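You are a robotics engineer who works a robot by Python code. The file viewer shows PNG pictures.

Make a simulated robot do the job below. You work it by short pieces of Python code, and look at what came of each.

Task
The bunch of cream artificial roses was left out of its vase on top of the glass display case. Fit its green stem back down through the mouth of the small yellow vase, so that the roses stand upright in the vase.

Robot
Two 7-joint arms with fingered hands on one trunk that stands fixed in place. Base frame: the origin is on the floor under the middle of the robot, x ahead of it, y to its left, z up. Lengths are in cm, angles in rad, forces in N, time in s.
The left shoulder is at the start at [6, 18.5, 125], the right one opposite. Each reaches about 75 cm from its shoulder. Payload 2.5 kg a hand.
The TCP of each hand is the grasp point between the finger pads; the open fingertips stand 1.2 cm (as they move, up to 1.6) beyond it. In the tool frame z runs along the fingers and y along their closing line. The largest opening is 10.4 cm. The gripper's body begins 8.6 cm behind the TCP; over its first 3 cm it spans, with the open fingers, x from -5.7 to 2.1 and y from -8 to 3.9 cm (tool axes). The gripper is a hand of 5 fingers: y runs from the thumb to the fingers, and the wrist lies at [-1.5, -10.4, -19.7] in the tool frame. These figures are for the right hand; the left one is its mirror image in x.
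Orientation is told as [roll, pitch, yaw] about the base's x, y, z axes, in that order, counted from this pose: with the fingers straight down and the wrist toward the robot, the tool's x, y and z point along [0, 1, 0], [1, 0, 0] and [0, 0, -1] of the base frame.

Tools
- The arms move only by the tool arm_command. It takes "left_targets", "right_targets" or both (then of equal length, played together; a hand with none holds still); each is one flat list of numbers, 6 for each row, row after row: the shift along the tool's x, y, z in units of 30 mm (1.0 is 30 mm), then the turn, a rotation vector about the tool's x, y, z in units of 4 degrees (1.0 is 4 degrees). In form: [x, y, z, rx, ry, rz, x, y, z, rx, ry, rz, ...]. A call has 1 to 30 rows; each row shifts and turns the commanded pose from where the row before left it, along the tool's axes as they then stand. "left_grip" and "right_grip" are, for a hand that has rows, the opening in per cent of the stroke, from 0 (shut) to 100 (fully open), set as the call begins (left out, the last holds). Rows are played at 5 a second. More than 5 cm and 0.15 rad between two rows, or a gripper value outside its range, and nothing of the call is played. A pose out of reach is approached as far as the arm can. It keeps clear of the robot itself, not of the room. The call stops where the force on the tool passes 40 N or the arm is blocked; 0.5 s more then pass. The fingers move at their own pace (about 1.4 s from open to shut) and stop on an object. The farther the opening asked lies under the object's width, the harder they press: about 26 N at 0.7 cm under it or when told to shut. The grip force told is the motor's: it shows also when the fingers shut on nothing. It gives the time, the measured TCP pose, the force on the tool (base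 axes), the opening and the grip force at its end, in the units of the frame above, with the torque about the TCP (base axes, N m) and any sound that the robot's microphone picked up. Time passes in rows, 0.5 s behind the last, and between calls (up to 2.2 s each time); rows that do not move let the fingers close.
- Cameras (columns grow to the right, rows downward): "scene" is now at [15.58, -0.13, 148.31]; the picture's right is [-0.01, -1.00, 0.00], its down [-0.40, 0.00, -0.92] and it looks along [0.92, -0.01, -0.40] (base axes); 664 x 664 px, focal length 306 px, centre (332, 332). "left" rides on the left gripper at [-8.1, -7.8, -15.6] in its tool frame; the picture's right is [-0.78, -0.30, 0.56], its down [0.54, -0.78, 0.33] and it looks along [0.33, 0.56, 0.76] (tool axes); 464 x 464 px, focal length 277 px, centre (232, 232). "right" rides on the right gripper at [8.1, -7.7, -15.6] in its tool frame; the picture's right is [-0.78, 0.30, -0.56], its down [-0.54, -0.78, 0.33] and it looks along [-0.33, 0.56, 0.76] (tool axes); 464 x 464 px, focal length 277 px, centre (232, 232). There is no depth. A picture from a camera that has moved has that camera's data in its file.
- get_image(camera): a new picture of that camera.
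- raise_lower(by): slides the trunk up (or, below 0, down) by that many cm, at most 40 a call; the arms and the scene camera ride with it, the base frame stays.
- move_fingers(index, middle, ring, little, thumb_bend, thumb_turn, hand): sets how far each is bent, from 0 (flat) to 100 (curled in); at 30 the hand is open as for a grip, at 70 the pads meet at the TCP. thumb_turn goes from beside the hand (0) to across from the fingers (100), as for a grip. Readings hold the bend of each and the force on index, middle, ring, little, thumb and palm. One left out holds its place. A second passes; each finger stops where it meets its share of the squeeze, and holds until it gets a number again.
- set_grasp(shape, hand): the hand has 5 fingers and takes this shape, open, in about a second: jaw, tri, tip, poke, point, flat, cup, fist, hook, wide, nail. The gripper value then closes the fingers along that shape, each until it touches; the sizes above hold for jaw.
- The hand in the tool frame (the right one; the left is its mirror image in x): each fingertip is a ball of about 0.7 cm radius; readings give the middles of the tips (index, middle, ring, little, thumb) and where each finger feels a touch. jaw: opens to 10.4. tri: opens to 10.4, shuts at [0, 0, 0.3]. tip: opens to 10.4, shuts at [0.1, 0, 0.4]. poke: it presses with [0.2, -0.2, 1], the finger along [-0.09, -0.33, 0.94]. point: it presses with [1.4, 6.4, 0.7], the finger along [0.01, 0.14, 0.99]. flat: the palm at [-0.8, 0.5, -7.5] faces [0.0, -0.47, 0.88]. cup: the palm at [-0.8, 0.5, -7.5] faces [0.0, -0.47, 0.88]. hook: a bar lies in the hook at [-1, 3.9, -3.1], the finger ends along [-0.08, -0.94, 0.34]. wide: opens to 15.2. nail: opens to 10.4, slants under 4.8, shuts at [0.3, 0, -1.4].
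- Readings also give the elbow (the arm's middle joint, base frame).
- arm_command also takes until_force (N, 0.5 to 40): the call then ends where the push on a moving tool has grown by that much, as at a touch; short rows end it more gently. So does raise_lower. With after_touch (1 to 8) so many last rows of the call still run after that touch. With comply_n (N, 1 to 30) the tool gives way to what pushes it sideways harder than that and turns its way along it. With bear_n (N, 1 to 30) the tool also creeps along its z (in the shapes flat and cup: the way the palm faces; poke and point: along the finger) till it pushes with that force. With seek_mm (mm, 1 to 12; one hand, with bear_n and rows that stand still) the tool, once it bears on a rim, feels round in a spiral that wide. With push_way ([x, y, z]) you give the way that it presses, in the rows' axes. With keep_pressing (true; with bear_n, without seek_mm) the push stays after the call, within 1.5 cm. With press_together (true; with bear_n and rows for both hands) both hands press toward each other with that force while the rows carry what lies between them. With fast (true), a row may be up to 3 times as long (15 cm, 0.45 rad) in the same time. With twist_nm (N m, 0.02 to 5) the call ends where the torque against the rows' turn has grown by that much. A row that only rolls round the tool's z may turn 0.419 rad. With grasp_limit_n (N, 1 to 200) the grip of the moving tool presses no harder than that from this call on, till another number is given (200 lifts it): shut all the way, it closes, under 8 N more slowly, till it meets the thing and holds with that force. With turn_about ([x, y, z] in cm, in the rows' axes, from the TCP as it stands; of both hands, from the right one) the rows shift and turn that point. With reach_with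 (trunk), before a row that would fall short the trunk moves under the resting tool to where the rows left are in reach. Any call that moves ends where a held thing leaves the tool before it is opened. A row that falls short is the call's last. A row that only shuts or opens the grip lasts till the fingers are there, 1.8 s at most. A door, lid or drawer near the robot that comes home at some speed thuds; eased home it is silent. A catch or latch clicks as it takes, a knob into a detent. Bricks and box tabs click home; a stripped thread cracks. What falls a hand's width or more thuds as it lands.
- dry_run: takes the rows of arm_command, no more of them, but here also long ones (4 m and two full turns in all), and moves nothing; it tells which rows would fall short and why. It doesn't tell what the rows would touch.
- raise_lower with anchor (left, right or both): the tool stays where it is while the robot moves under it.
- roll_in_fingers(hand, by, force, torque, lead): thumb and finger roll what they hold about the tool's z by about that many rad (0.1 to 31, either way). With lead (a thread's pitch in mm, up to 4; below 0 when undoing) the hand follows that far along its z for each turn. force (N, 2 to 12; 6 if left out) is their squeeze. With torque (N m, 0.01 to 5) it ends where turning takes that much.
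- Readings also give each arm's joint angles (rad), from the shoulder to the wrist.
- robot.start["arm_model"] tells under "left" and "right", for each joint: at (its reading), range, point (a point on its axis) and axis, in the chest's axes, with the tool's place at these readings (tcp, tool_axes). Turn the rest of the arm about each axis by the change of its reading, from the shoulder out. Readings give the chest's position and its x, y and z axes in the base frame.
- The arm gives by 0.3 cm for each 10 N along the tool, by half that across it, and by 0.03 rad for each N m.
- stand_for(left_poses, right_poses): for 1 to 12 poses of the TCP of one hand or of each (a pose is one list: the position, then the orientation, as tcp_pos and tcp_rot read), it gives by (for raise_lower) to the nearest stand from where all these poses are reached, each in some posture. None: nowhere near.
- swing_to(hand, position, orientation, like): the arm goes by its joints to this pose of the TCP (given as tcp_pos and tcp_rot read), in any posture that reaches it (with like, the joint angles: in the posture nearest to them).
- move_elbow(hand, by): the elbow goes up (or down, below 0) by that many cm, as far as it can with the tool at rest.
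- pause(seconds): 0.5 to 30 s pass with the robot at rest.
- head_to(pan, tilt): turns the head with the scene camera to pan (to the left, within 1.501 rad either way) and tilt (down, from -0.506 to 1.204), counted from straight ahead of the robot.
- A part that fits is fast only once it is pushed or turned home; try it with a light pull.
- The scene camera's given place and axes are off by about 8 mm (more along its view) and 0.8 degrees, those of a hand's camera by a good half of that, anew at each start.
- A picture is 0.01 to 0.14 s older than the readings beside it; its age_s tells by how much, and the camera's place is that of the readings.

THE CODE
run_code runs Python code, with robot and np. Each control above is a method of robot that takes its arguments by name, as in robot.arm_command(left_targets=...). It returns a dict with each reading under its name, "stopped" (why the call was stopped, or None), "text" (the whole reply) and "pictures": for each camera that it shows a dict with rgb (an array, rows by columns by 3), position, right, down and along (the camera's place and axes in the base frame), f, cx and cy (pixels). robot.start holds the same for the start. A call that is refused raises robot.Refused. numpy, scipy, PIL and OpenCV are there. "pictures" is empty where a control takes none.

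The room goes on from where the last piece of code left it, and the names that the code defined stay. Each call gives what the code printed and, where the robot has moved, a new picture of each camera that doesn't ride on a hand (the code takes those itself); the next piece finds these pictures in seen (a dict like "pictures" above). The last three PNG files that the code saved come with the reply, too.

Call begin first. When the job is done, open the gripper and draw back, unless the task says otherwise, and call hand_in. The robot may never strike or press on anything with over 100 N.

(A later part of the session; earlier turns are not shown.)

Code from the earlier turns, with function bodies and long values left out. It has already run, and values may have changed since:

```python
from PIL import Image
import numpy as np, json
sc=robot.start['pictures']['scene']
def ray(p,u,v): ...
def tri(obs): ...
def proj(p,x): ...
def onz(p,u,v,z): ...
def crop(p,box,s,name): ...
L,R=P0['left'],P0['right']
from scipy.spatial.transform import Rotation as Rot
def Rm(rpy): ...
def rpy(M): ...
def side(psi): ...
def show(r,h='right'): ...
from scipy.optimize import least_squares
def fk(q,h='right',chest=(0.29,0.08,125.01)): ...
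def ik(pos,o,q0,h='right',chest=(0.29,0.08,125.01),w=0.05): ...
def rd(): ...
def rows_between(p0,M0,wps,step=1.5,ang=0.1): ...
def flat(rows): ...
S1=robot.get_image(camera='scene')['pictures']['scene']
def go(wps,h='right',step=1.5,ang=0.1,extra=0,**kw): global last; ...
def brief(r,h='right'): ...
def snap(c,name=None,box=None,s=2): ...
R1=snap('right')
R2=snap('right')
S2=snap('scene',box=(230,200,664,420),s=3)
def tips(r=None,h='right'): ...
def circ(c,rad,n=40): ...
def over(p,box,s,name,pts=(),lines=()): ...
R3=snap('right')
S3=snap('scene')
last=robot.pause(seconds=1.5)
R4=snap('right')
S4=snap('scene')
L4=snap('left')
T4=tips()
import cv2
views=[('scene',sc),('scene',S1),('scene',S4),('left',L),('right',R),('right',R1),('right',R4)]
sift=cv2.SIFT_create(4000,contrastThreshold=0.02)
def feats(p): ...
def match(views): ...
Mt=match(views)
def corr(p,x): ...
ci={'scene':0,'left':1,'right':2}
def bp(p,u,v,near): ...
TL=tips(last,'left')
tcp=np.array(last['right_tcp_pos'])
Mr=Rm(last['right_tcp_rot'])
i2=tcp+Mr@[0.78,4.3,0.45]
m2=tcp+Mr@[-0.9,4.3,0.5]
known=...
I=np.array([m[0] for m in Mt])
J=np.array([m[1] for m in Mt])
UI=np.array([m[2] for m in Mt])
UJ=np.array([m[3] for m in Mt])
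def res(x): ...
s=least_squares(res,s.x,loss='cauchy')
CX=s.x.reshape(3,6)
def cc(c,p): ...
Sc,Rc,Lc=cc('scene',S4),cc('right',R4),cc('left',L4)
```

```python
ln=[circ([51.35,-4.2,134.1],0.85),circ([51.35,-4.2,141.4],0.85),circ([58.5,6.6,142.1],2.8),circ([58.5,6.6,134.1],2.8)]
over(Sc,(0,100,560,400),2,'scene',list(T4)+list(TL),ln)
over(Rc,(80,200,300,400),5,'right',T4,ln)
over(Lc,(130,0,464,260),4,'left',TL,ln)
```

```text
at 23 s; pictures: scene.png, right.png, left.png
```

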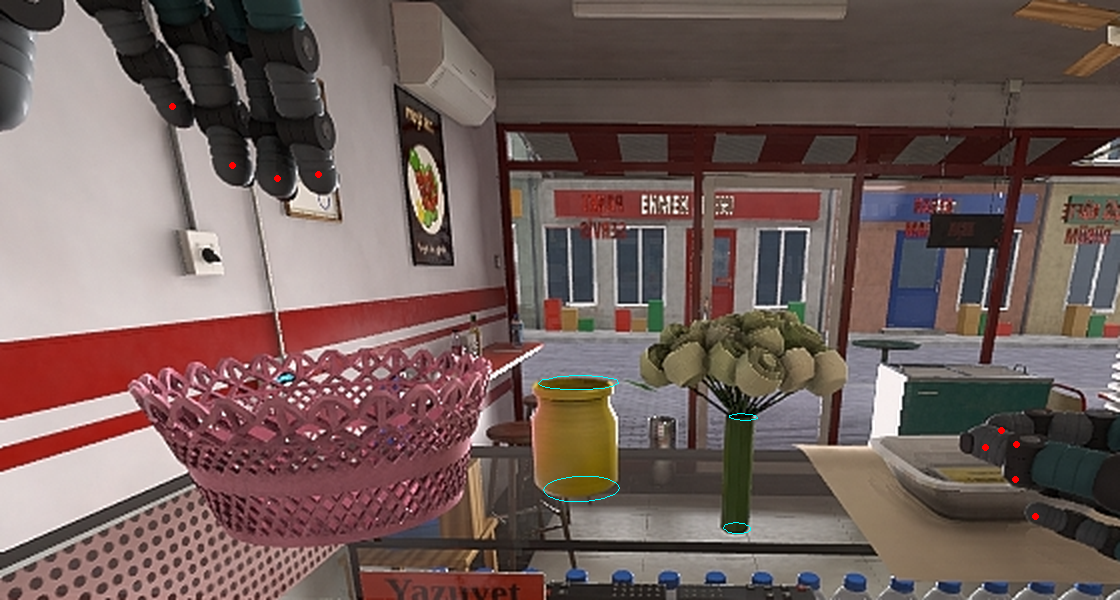

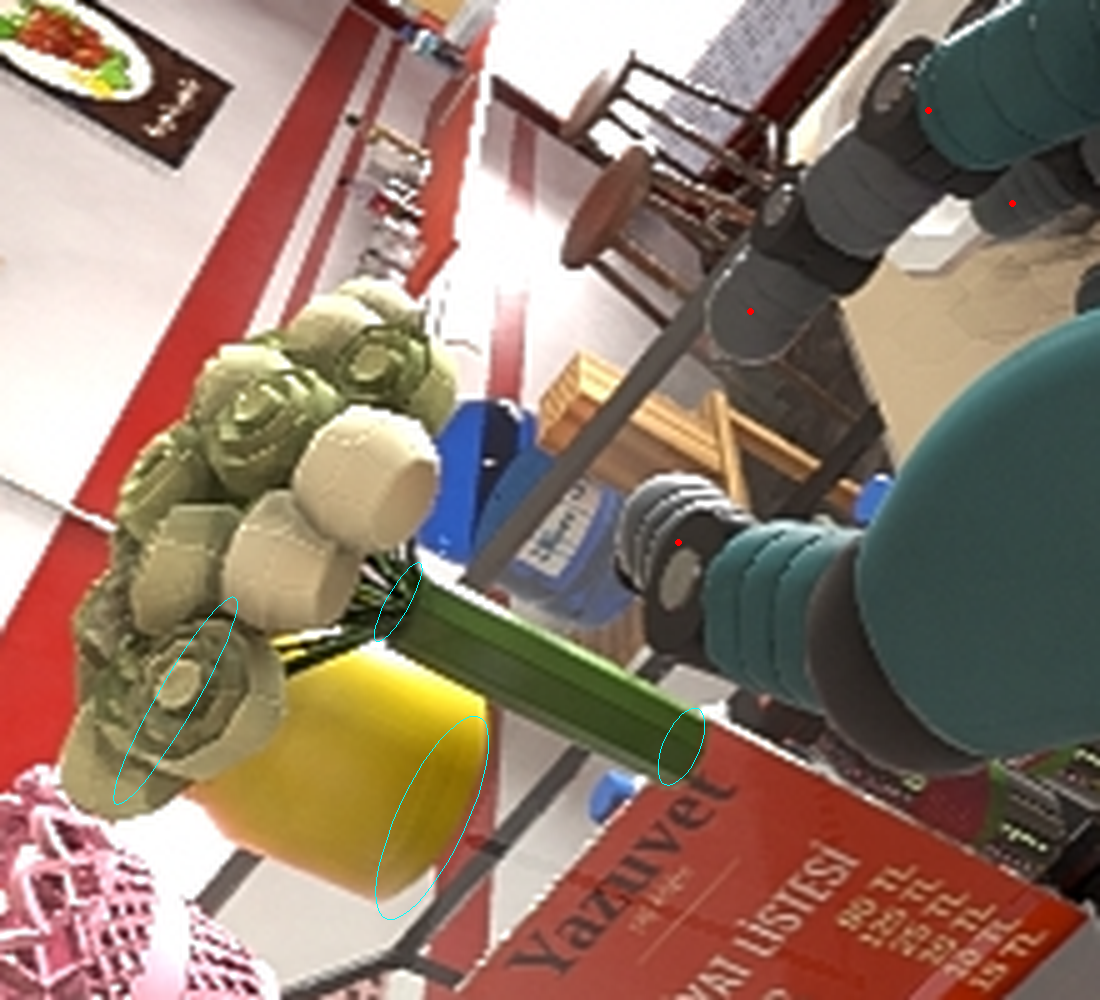

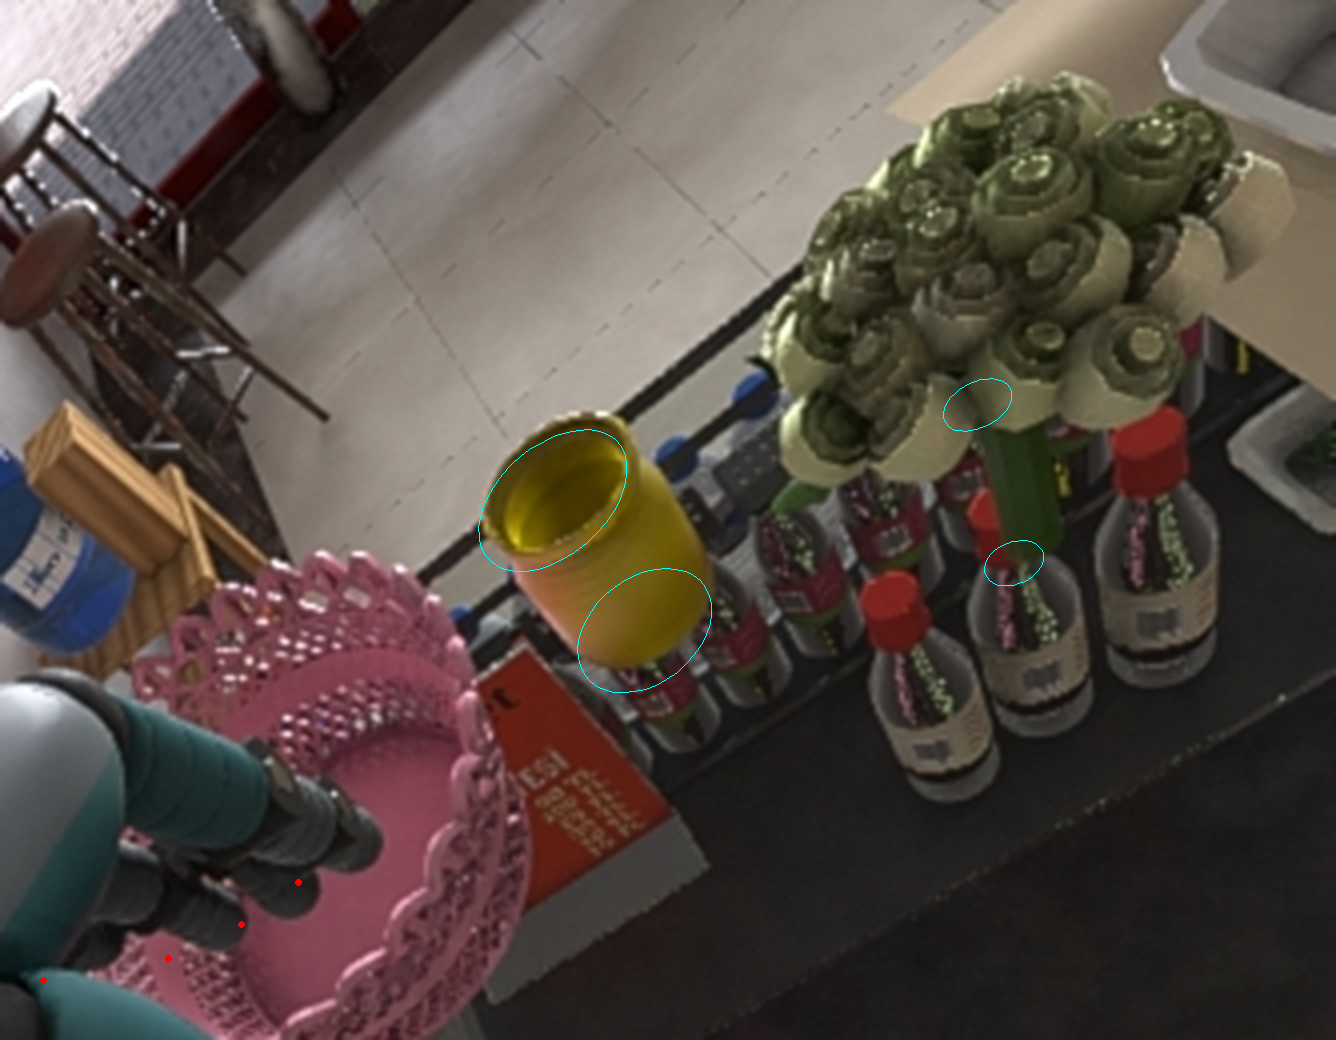

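```python
known+= [('left',L4,TL[0],(218,209.5)),('left',L4,TL[1],(202,222)),('left',L4,TL[2],(183.7,230))]
keep=[m for m in Mt if not(views[m[0]][0]==views[m[1]][0] and np.linalg.norm(m[2]-m[3])<6)]
I=np.array([m[0] for m in keep]);J=np.array([m[1] for m in keep]);UI=np.array([m[2] for m in keep]);UJ=np.array([m[3] for m in keep])
ties=[[('scene',S4,369.8,307.8),('right',R4,160.5,322)],
 [('scene',S4,367.3,363.8),('right',R4,217,350),('left',L4,388,134.4)],
 [('scene',S4,286.8,292.8),('left',L,271.6,120.6),('right',R,94,43.6)]]
def res2(x):
    out=[res(x[:18])];X=x[:18].reshape(3,6);P=x[18:].reshape(-1,3)
    for t,p3 in zip(ties,P):
        for c,p,u,v in t: out.append((proj(corr(p,X[ci[c]]),p3)-(u,v))/0.6)
    out.append((P[0,:2]-P[1,:2])/0.15)
    return np.concatenate(out)
x0=np.r_[np.zeros(18),51.4,-4.2,141.4,51.4,-4.2,134,58.5,6.6,142]
s=least_squares(res2,x0,loss='soft_l1');s=least_squares(res2,s.x,loss='soft_l1',f_scale=0.7);CX=s.x[:18].reshape(3,6)
print(len(keep),np.degrees(CX[:,:3]),CX[:,3:],s.x[18:].reshape(-1,3),np.median(abs(s.fun[:len(keep)])),s.fun[len(keep):],sep='\n')
```

```text
748
[[-0.67  0.58 -0.73]
 [ 0.72  0.76 -0.78]
 [ 1.13  0.43 -0.48]]
[[-1.15 -0.34 -0.65]
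 [-0.13  0.69  0.73]
 [-0.28  0.32  0.81]]
[[ 51.42  -3.99 141.25]
 [ 51.5   -4.03 133.88]
 [ 58.98   7.11 141.55]]
0.7603476472316327
[ 0.18 -0.62 -0.71 -0.38 -0.25  0.07 -0.14 -0.47  0.47  1.93  0.69  1.07  1.09 -1.18  0.81 -0.77  0.44  1.64  0.91 -0.33 -0.83  0.91  0.2  -0.29 -0.49  0.51
 -1.17  1.02 -1.27 -2.3  -0.68 -0.82  2.1   2.22 -2.27 -0.44  2.31  1.82  3.3   1.24 -1.39 -0.92  1.08  2.02 -0.06  0.7  -0.28 -0.56 -0.42 -0.14 -0.18 -0.47
  0.67  2.05 -0.22  0.38  0.25 -0.93 -0.28 -0.1  -0.51  0.29]
at 23 s; pictures: none, as the robot has not moved
```

```python
def onx(p,u,v,x):
    o,d=ray(p,u,v);return o+d*(x-o[0])/d[0]
Sc,Rc=cc('scene',S4),cc('right',R4)
print('near rose bottom',onx(Sc,380,297.5,47.3),'right rose bottom',tri([(Sc,413.7,297.5),(Rc,80+425/5,200+505/5)]))
def Mside(psi,pit): return Rm(side(psi))@Rot.from_euler('y',-pit,degrees=True).as_matrix()
PIN=np.array([0.6,0,0.3])
def at(p,M): return (np.array(p,float)-M@PIN,M)
Mg=Mside(48,7);hz=np.array([np.cos(np.radians(48)),np.sin(np.radians(48)),0]);G=np.array([51.45,-4.0,140.55])
last=robot.move_fingers(hand='right',index=47,thumb_bend=47,middle=25,ring=25,little=25)
go([at(G-9*hz+[0,0,0.3],Mg)],step=1.0,until_force=6,extra=2)
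print(last['right_fingertips'],last['right_gripper_width'])
def look(boxS=(280,230,560,410),boxR=(80,170,340,400),boxL=(230,0,464,240),ln=(),left=True):
    global Sc,Rc,Lc
    Sc=cc('scene',robot.get_image(camera='scene')['pictures']['scene']);Rc=cc('right',robot.get_image(camera='right')['pictures']['right'])
    T=list(tips())
    over(Sc,boxS,4,'scene',T,ln);over(Rc,boxR,4,'right',T,ln)
    if left:
        Lc=cc('left',robot.get_image(camera='left')['pictures']['left']);over(Lc,boxL,4,'left',T,ln)
ln=[circ([51.45,-4,133.9],0.85),circ([51.45,-4,141.25],0.85)]
look(ln=ln)
```

```text
near rose bottom [ 47.3   -4.45 143.42] right rose bottom (array([ 48.3 ,  -8.34, 143.27]), [0.0, 0.0])
pos [45.22, -11.03, 140.52] rot [1.446, 0.0, -0.742] F [-0.1, -0.3, 0.3] T [0.01, -0.03, -0.02] w 6.04 gf 0.0 
  q [2.321, 1.105, -1.571, 2.337, 0.925, -1.178, 2.775] elbow [16.09, -41.83, 134.7] chest [0.33, 0.03, 124.96] stopped None
  ff [0.1, 0.0, 0.1, 0.1, 0.0, 0.0] []
[[0.46, 3.71, 0.39], [-1.12, 6.68, 0.32], [-2.86, 6.74, -0.23], [-4.37, 6.0, -2.09], [0.31, -3.9, 0.3]] 6.04
at 28 s; pictures: scene, scene.png, right.png, left.png
```

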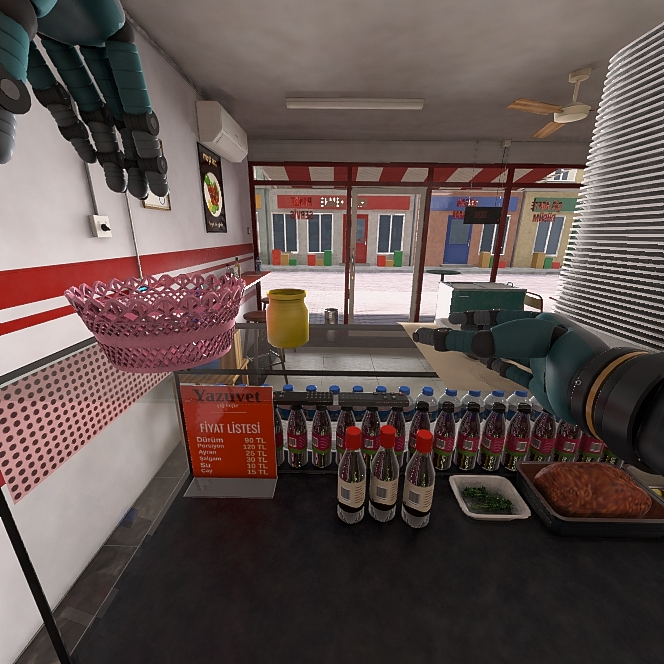

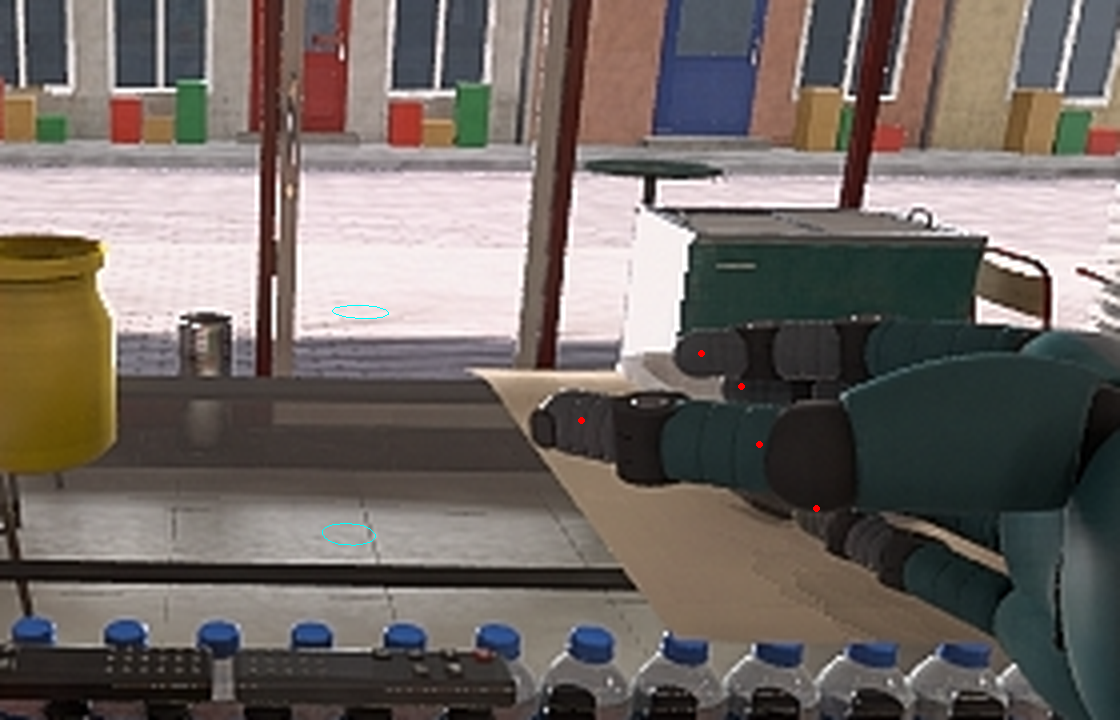

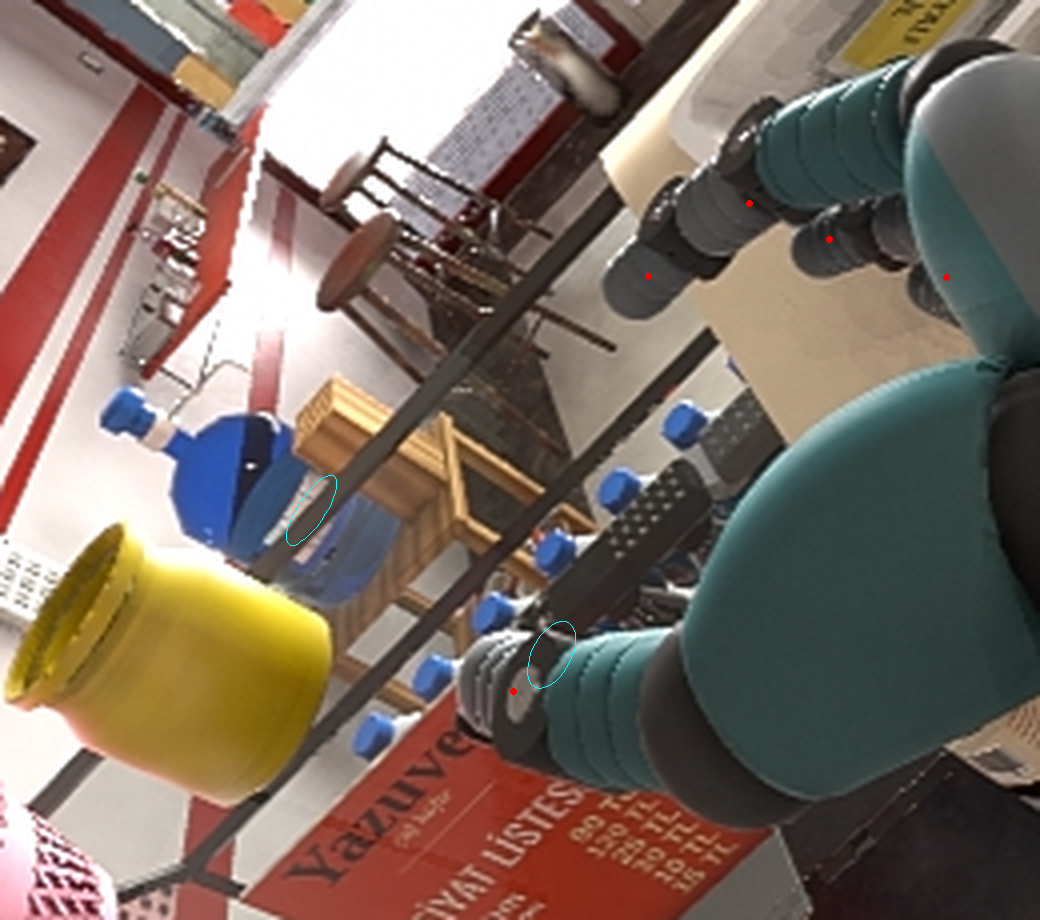

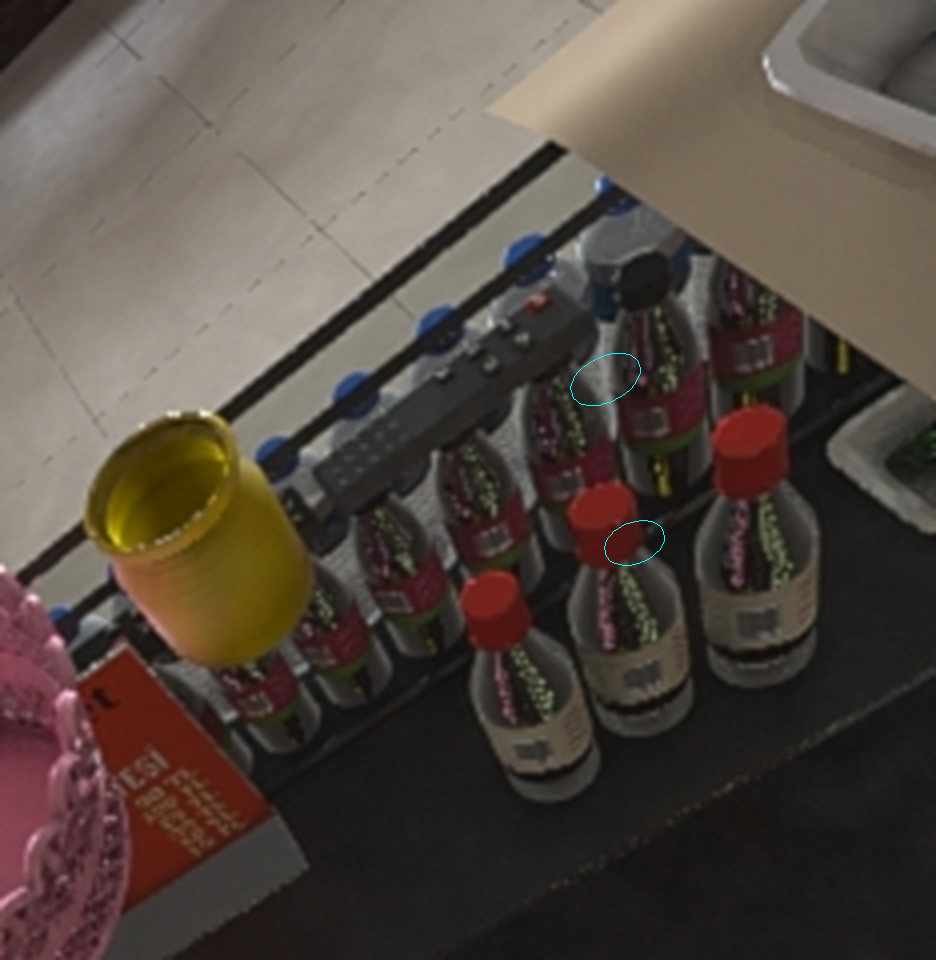

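```python
print(last['text'])
r=robot.pause(seconds=1.0);print([k for k in r if k not in robot.start],r['stopped'])
Ra=snap('right');La=snap('left');Sa=snap('scene',s=2)
```

```text
clock: 26.9
left_tcp_pos: [35.34, 14.68, 153.34]
left_tcp_rot: [-0.001, 0.0, 0.002]
left_contact_force: [-0.7, 0.0, 0.3]
left_mean force: [-0.33, 0.11, -0.11]
left_ft_torque: [0.0, -0.01, -0.03]
left_gripper_width: 10.34
left_gripper_force: 0.1
left_shape: jaw
left_bend: [30.0, 30.0, 30.0, 30.0, 30.0, 97.0]
left_finger forces: [0.0, 0.0, 0.0, 0.0, 0.0, 0.0]
left_fingertips: [[-0.54, 5.83, 0.27], [1.1, 5.92, 0.42], [2.77, 5.96, -0.01], [4.38, 5.68, -1.92], [-0.04, -5.92, 0.22]]
left_joint angles: [2.859, 0.209, -1.881, 0.546, 2.044, -2.018, 0.347]
left_elbow: [13.85, 22.38, 150.15]
right_tcp_pos: [45.22, -11.03, 140.52]
right_tcp_rot: [1.446, 0.0, -0.742]
right_contact_force: [-0.1, -0.3, 0.3]
right_mean force: [-0.1, 0.61, 0.01]
right_ft_torque: [0.01, -0.03, -0.02]
right_gripper_width: 6.04
right_gripper_force: 0.0
right_shape: fingers
right_bend: [47.0, 25.0, 25.0, 26.0, 52.0, 97.0]
right_finger forces: [0.1, 0.0, 0.1, 0.1, 0.0, 0.0]
right_fingertips: [[0.46, 3.71, 0.39], [-1.12, 6.68, 0.32], [-2.86, 6.74, -0.23], [-4.37, 6.0, -2.09], [0.31, -3.9, 0.3]]
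right_joint angles: [2.321, 1.105, -1.571, 2.337, 0.925, -1.178, 2.775]
right_elbow: [16.09, -41.83, 134.7]
right joints allow a turn about the tool's z of: [0.698, -1.396]
trunk travel left (down, up): [-80.5, 4.5]
chest position: [0.33, 0.03, 124.96]
chest axes: [[1.0, 0.0, -0.0025], [0.0, 1.0, 0.0006], [0.0025, -0.0006, 1.0]]
head pan, tilt: [-0.002, 0.298]
heard: thud, thud, thud, thud
['left_mean force', 'right_mean force'] None
at 30 s; pictures: scene, right.png, left.png, scene.png
```

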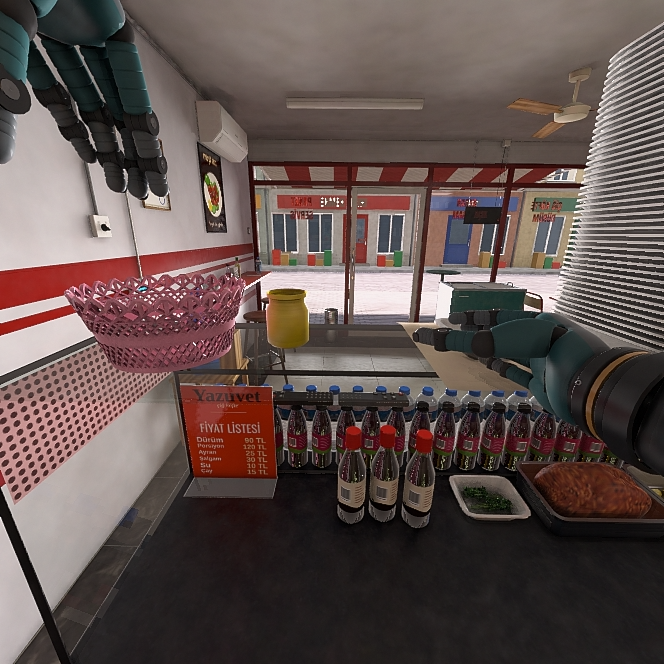

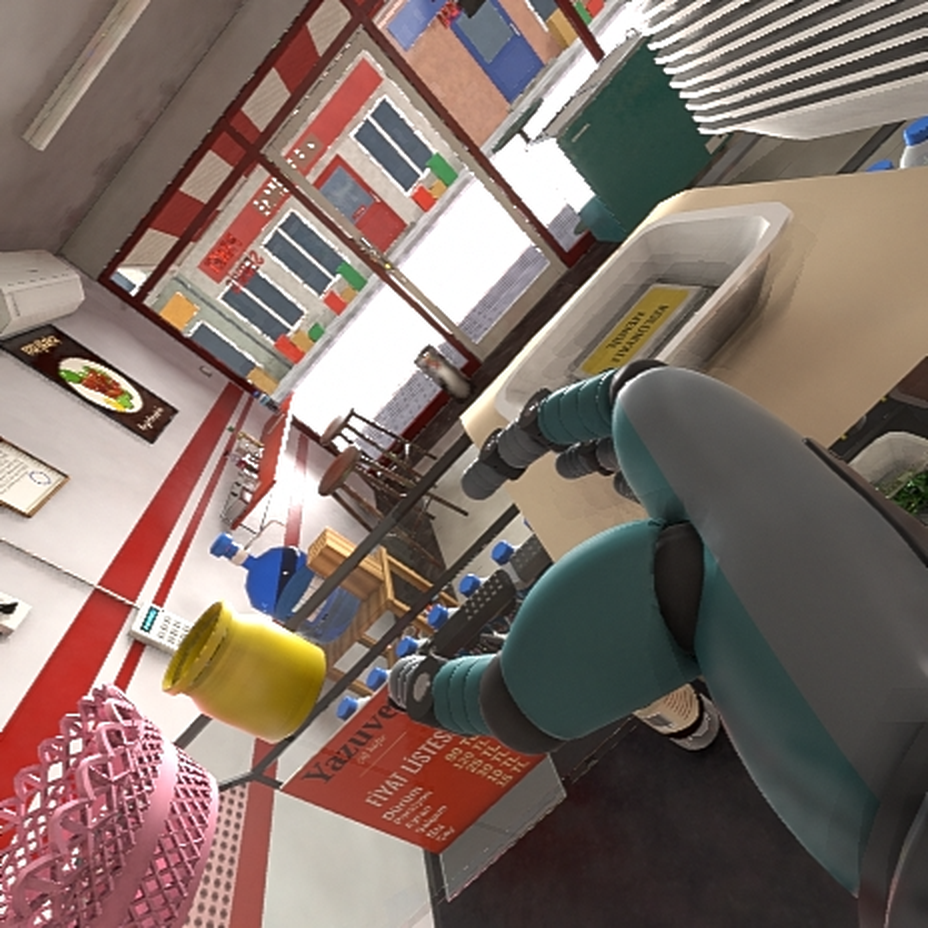

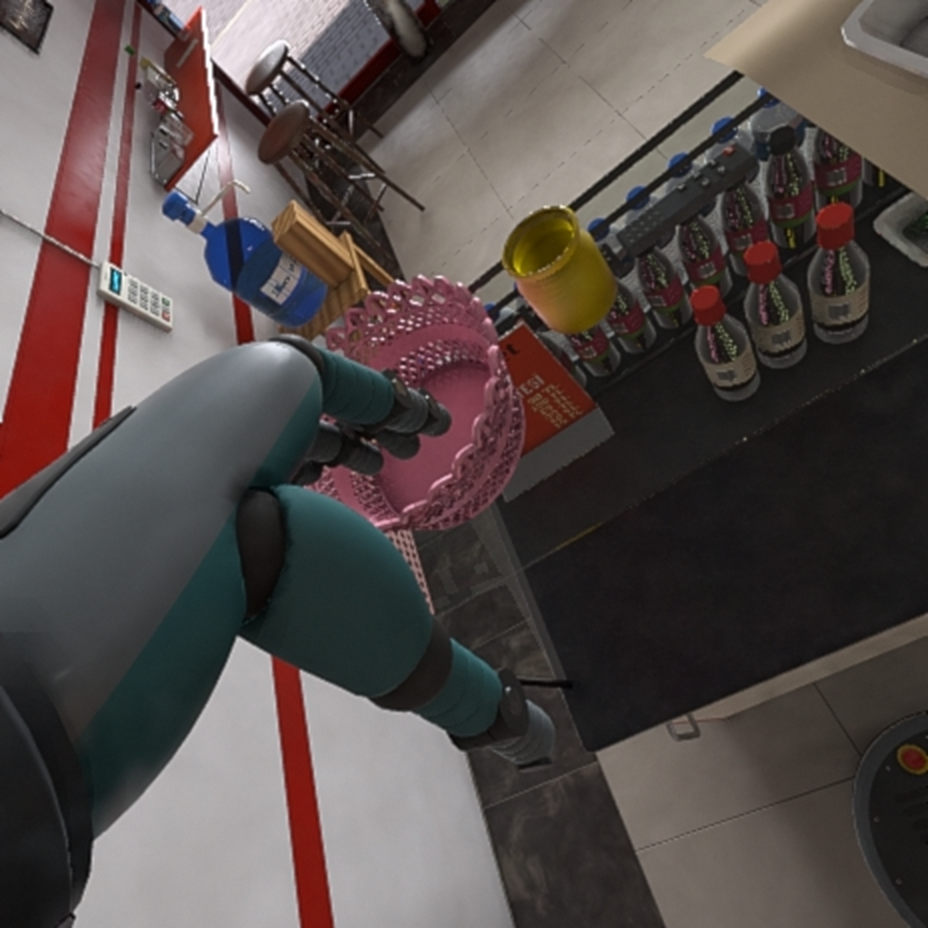

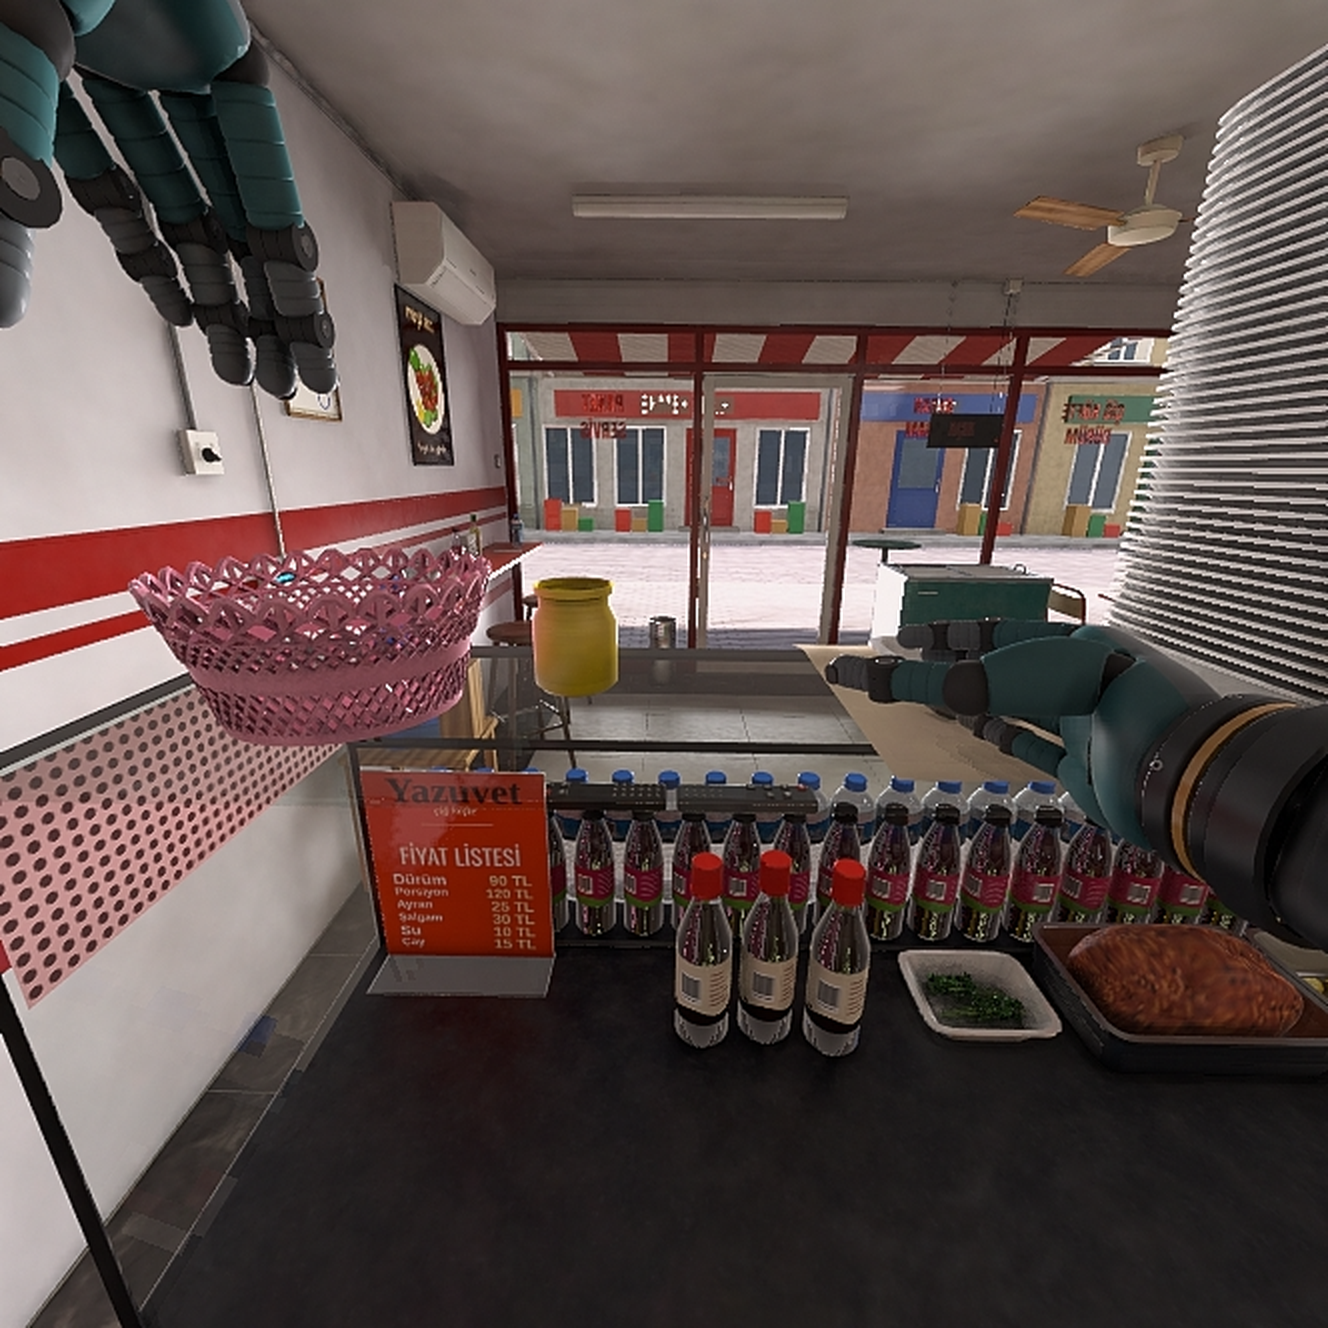

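```python
Hs=[]
for i,(pan,tilt) in enumerate([(0,1.1),(-0.7,1.0),(0.7,1.0)]):
    r=robot.head_to(pan=pan,tilt=tilt);print(r.get('heard'))
    Hs.append(cc('scene',snap('scene',name='h%d'%i,s=2)))
last=r
```

```text
None
None
None
at 34 s; pictures: scene, h0.png, h1.png, h2.png
```

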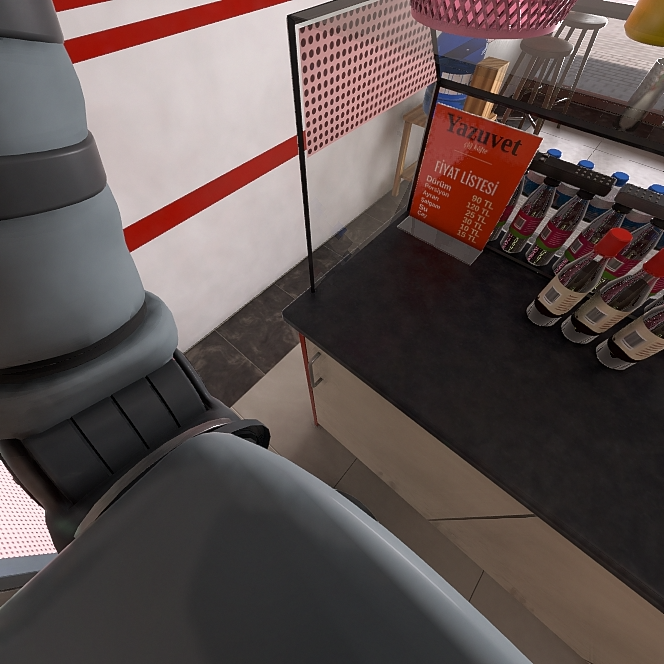

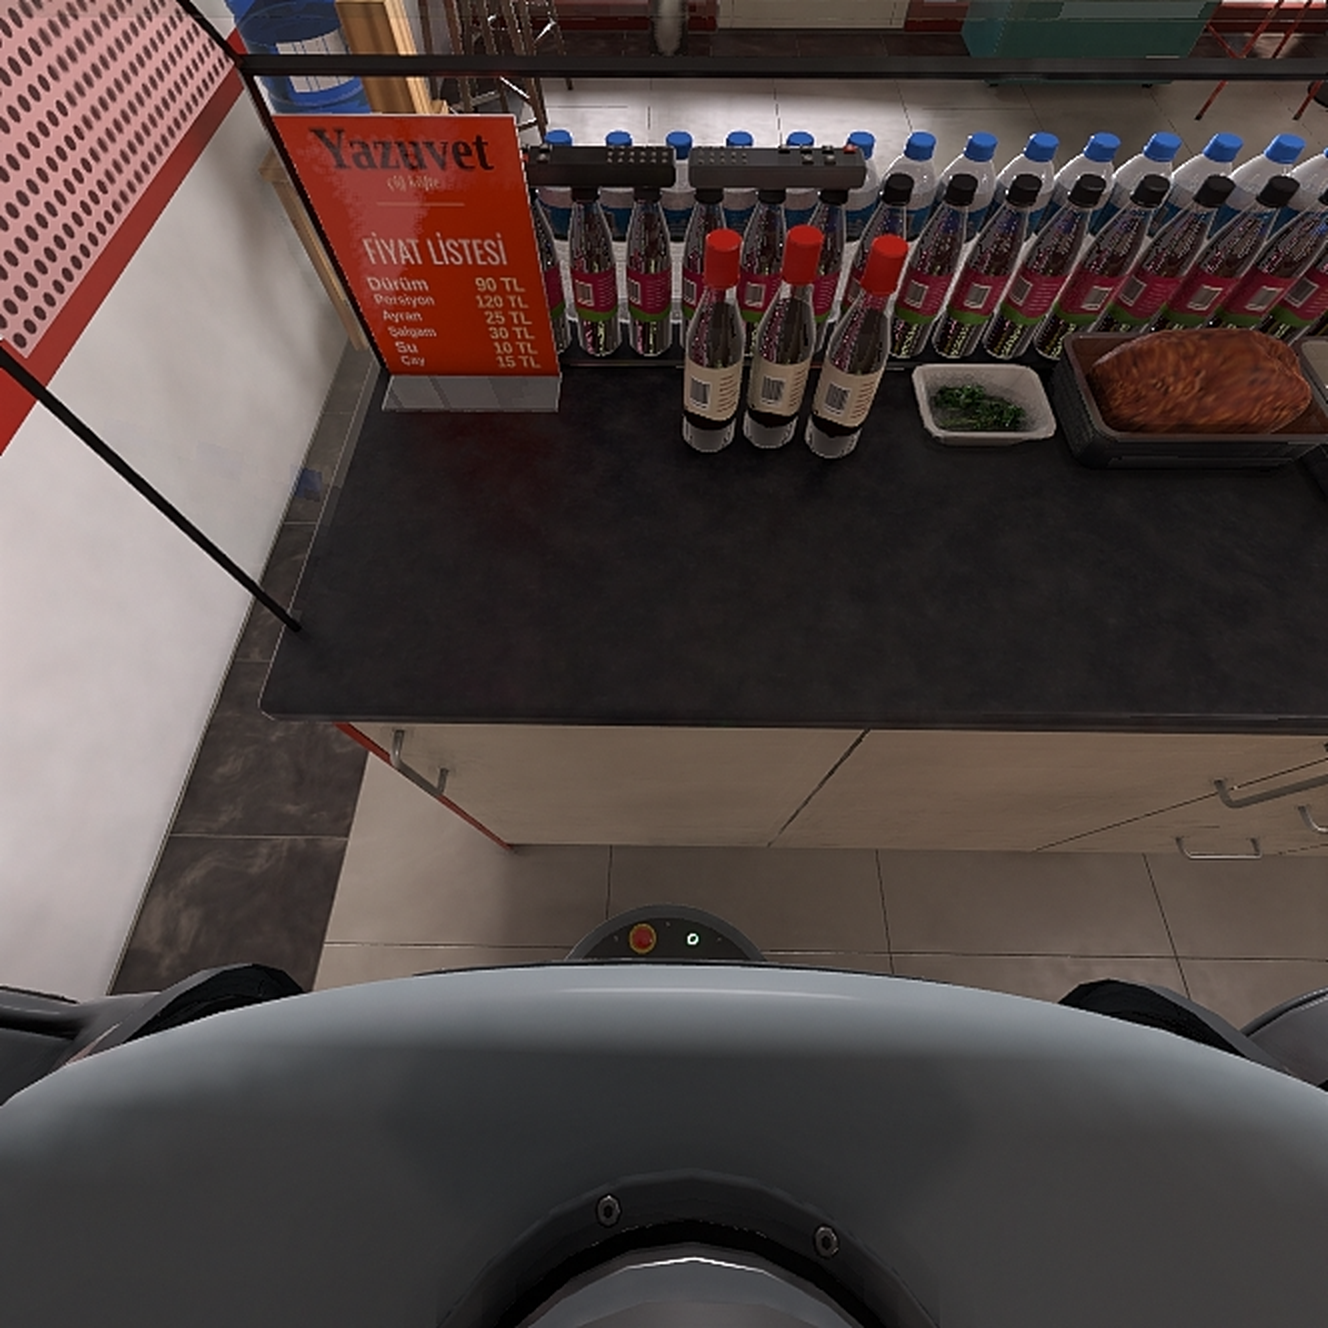

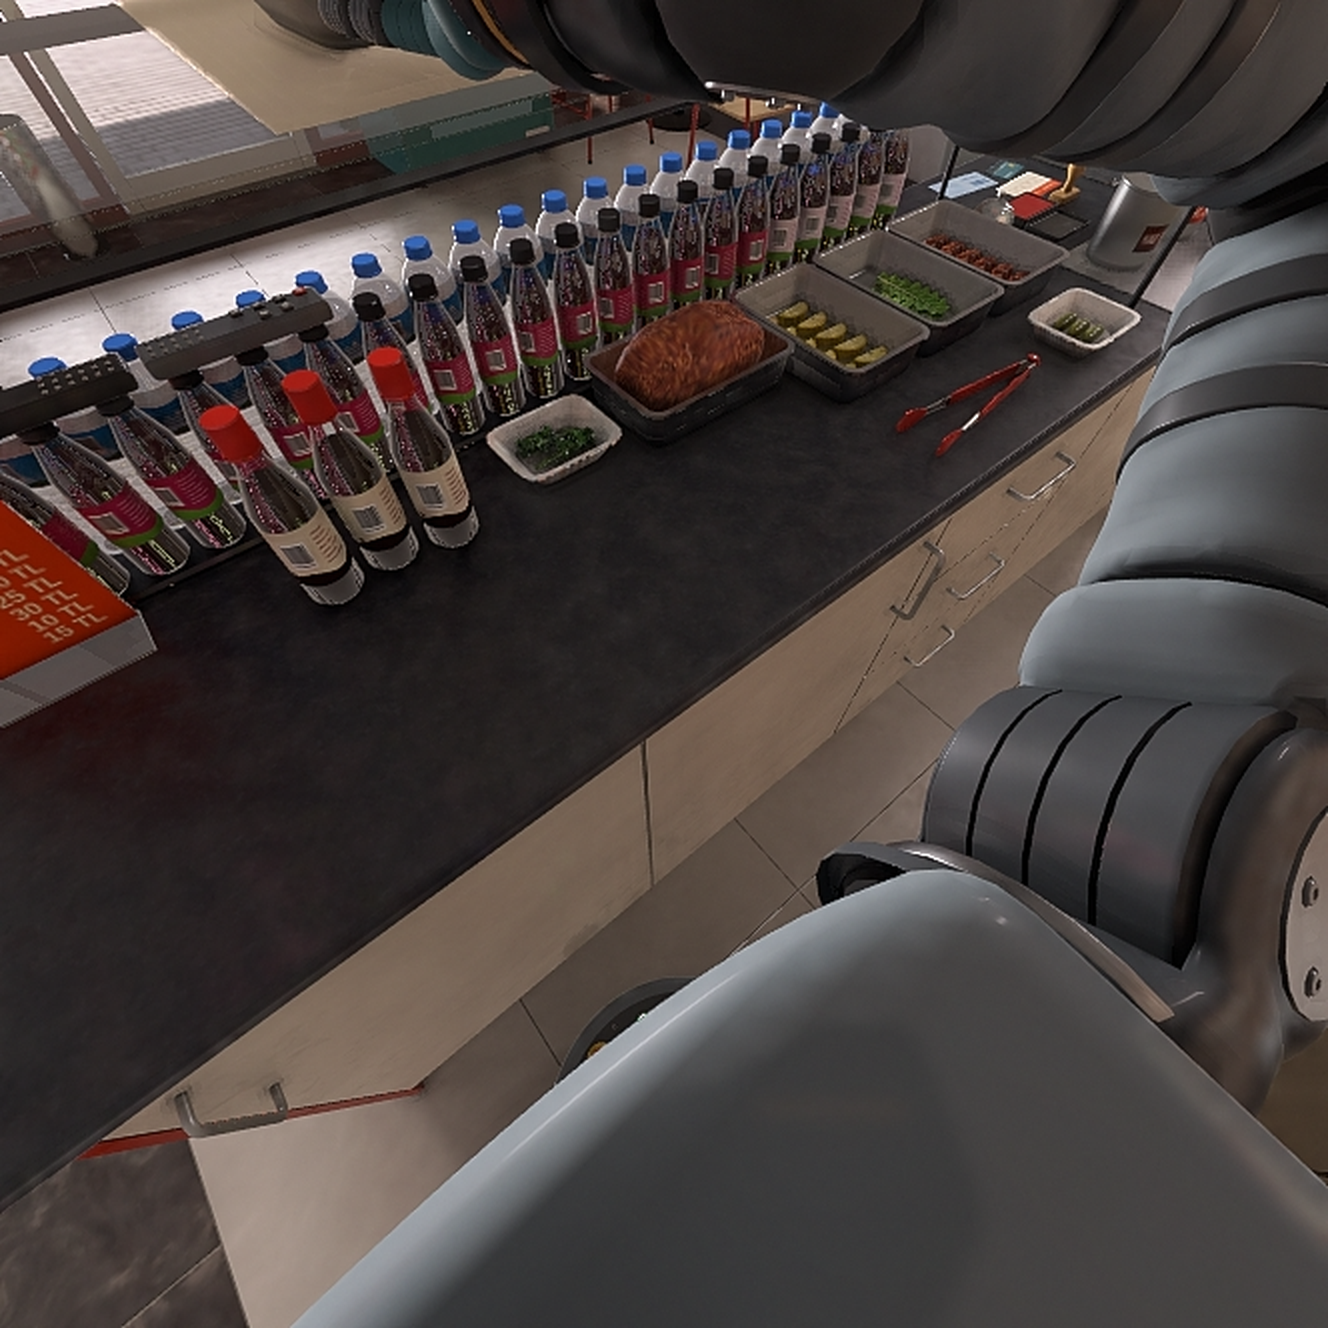

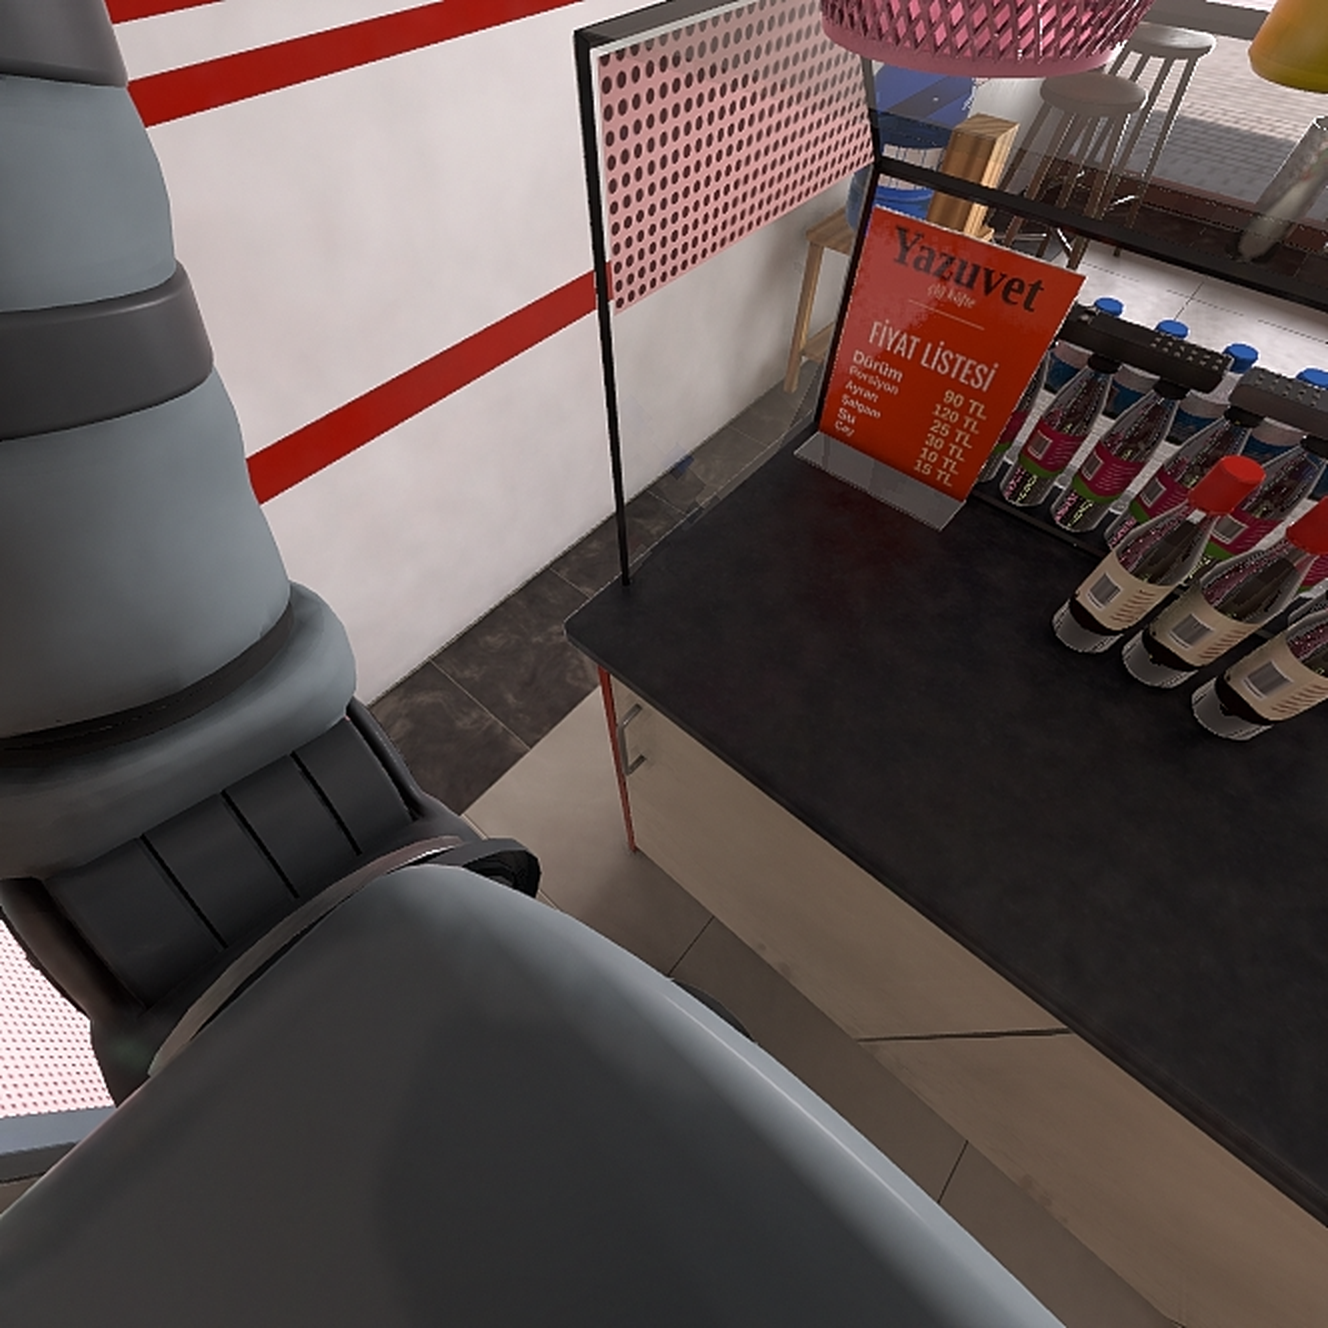

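```python
def brief(r,h='right'):
    print('pos',r[h+'_tcp_pos'],'rot',r[h+'_tcp_rot'],'F',r[h+'_contact_force'],'T',r[h+'_ft_torque'],'w',r[h+'_gripper_width'],'gf',r[h+'_gripper_force'],'\n  q',r[h+'_joint angles'],'elbow',r[h+'_elbow'],'chest',r['chest position'],'stopped',r['stopped'])
    print('  ff',r[h+'_finger forces'],[l for l in r['text'].split('\n') if any(w in l.lower() for w in('heard','touch','short','reach'))])
go([([42.5,-15.2,145],Rm(side(50))),([38,-18,151],Rm(side(55)))],step=1.2)
ims=[]
for i,(pan,tilt) in enumerate([(-1.45,1.0),(1.45,1.0),(-1.45,0.3),(1.45,0.3)]):
    last=robot.head_to(pan=pan,tilt=tilt)
    p=robot.get_image(camera='scene')['pictures']['scene'];Hs.append(cc('scene',p));ims.append(p['rgb'])
Image.fromarray(np.vstack([np.hstack([ims[1],ims[0]]),np.hstack([ims[3],ims[2]])])).save('a.png')
last=robot.head_to(pan=0,tilt=0.5)
```

```text
pos [37.88, -17.89, 150.75] rot [1.571, -0.004, -0.609] F [0.0, 0.5, -0.8] T [-0.01, 0.0, -0.02] w 6.04 gf 0.0 
  q [2.477, 1.358, -1.332, 2.142, 1.468, -1.077, 2.292] elbow [10.26, -44.55, 130.96] chest [0.28, -0.02, 124.96] stopped None
  ff [0.0, 0.0, 0.0, 0.0, 0.0, 0.0] []
at 51 s; pictures: scene, a.png
```

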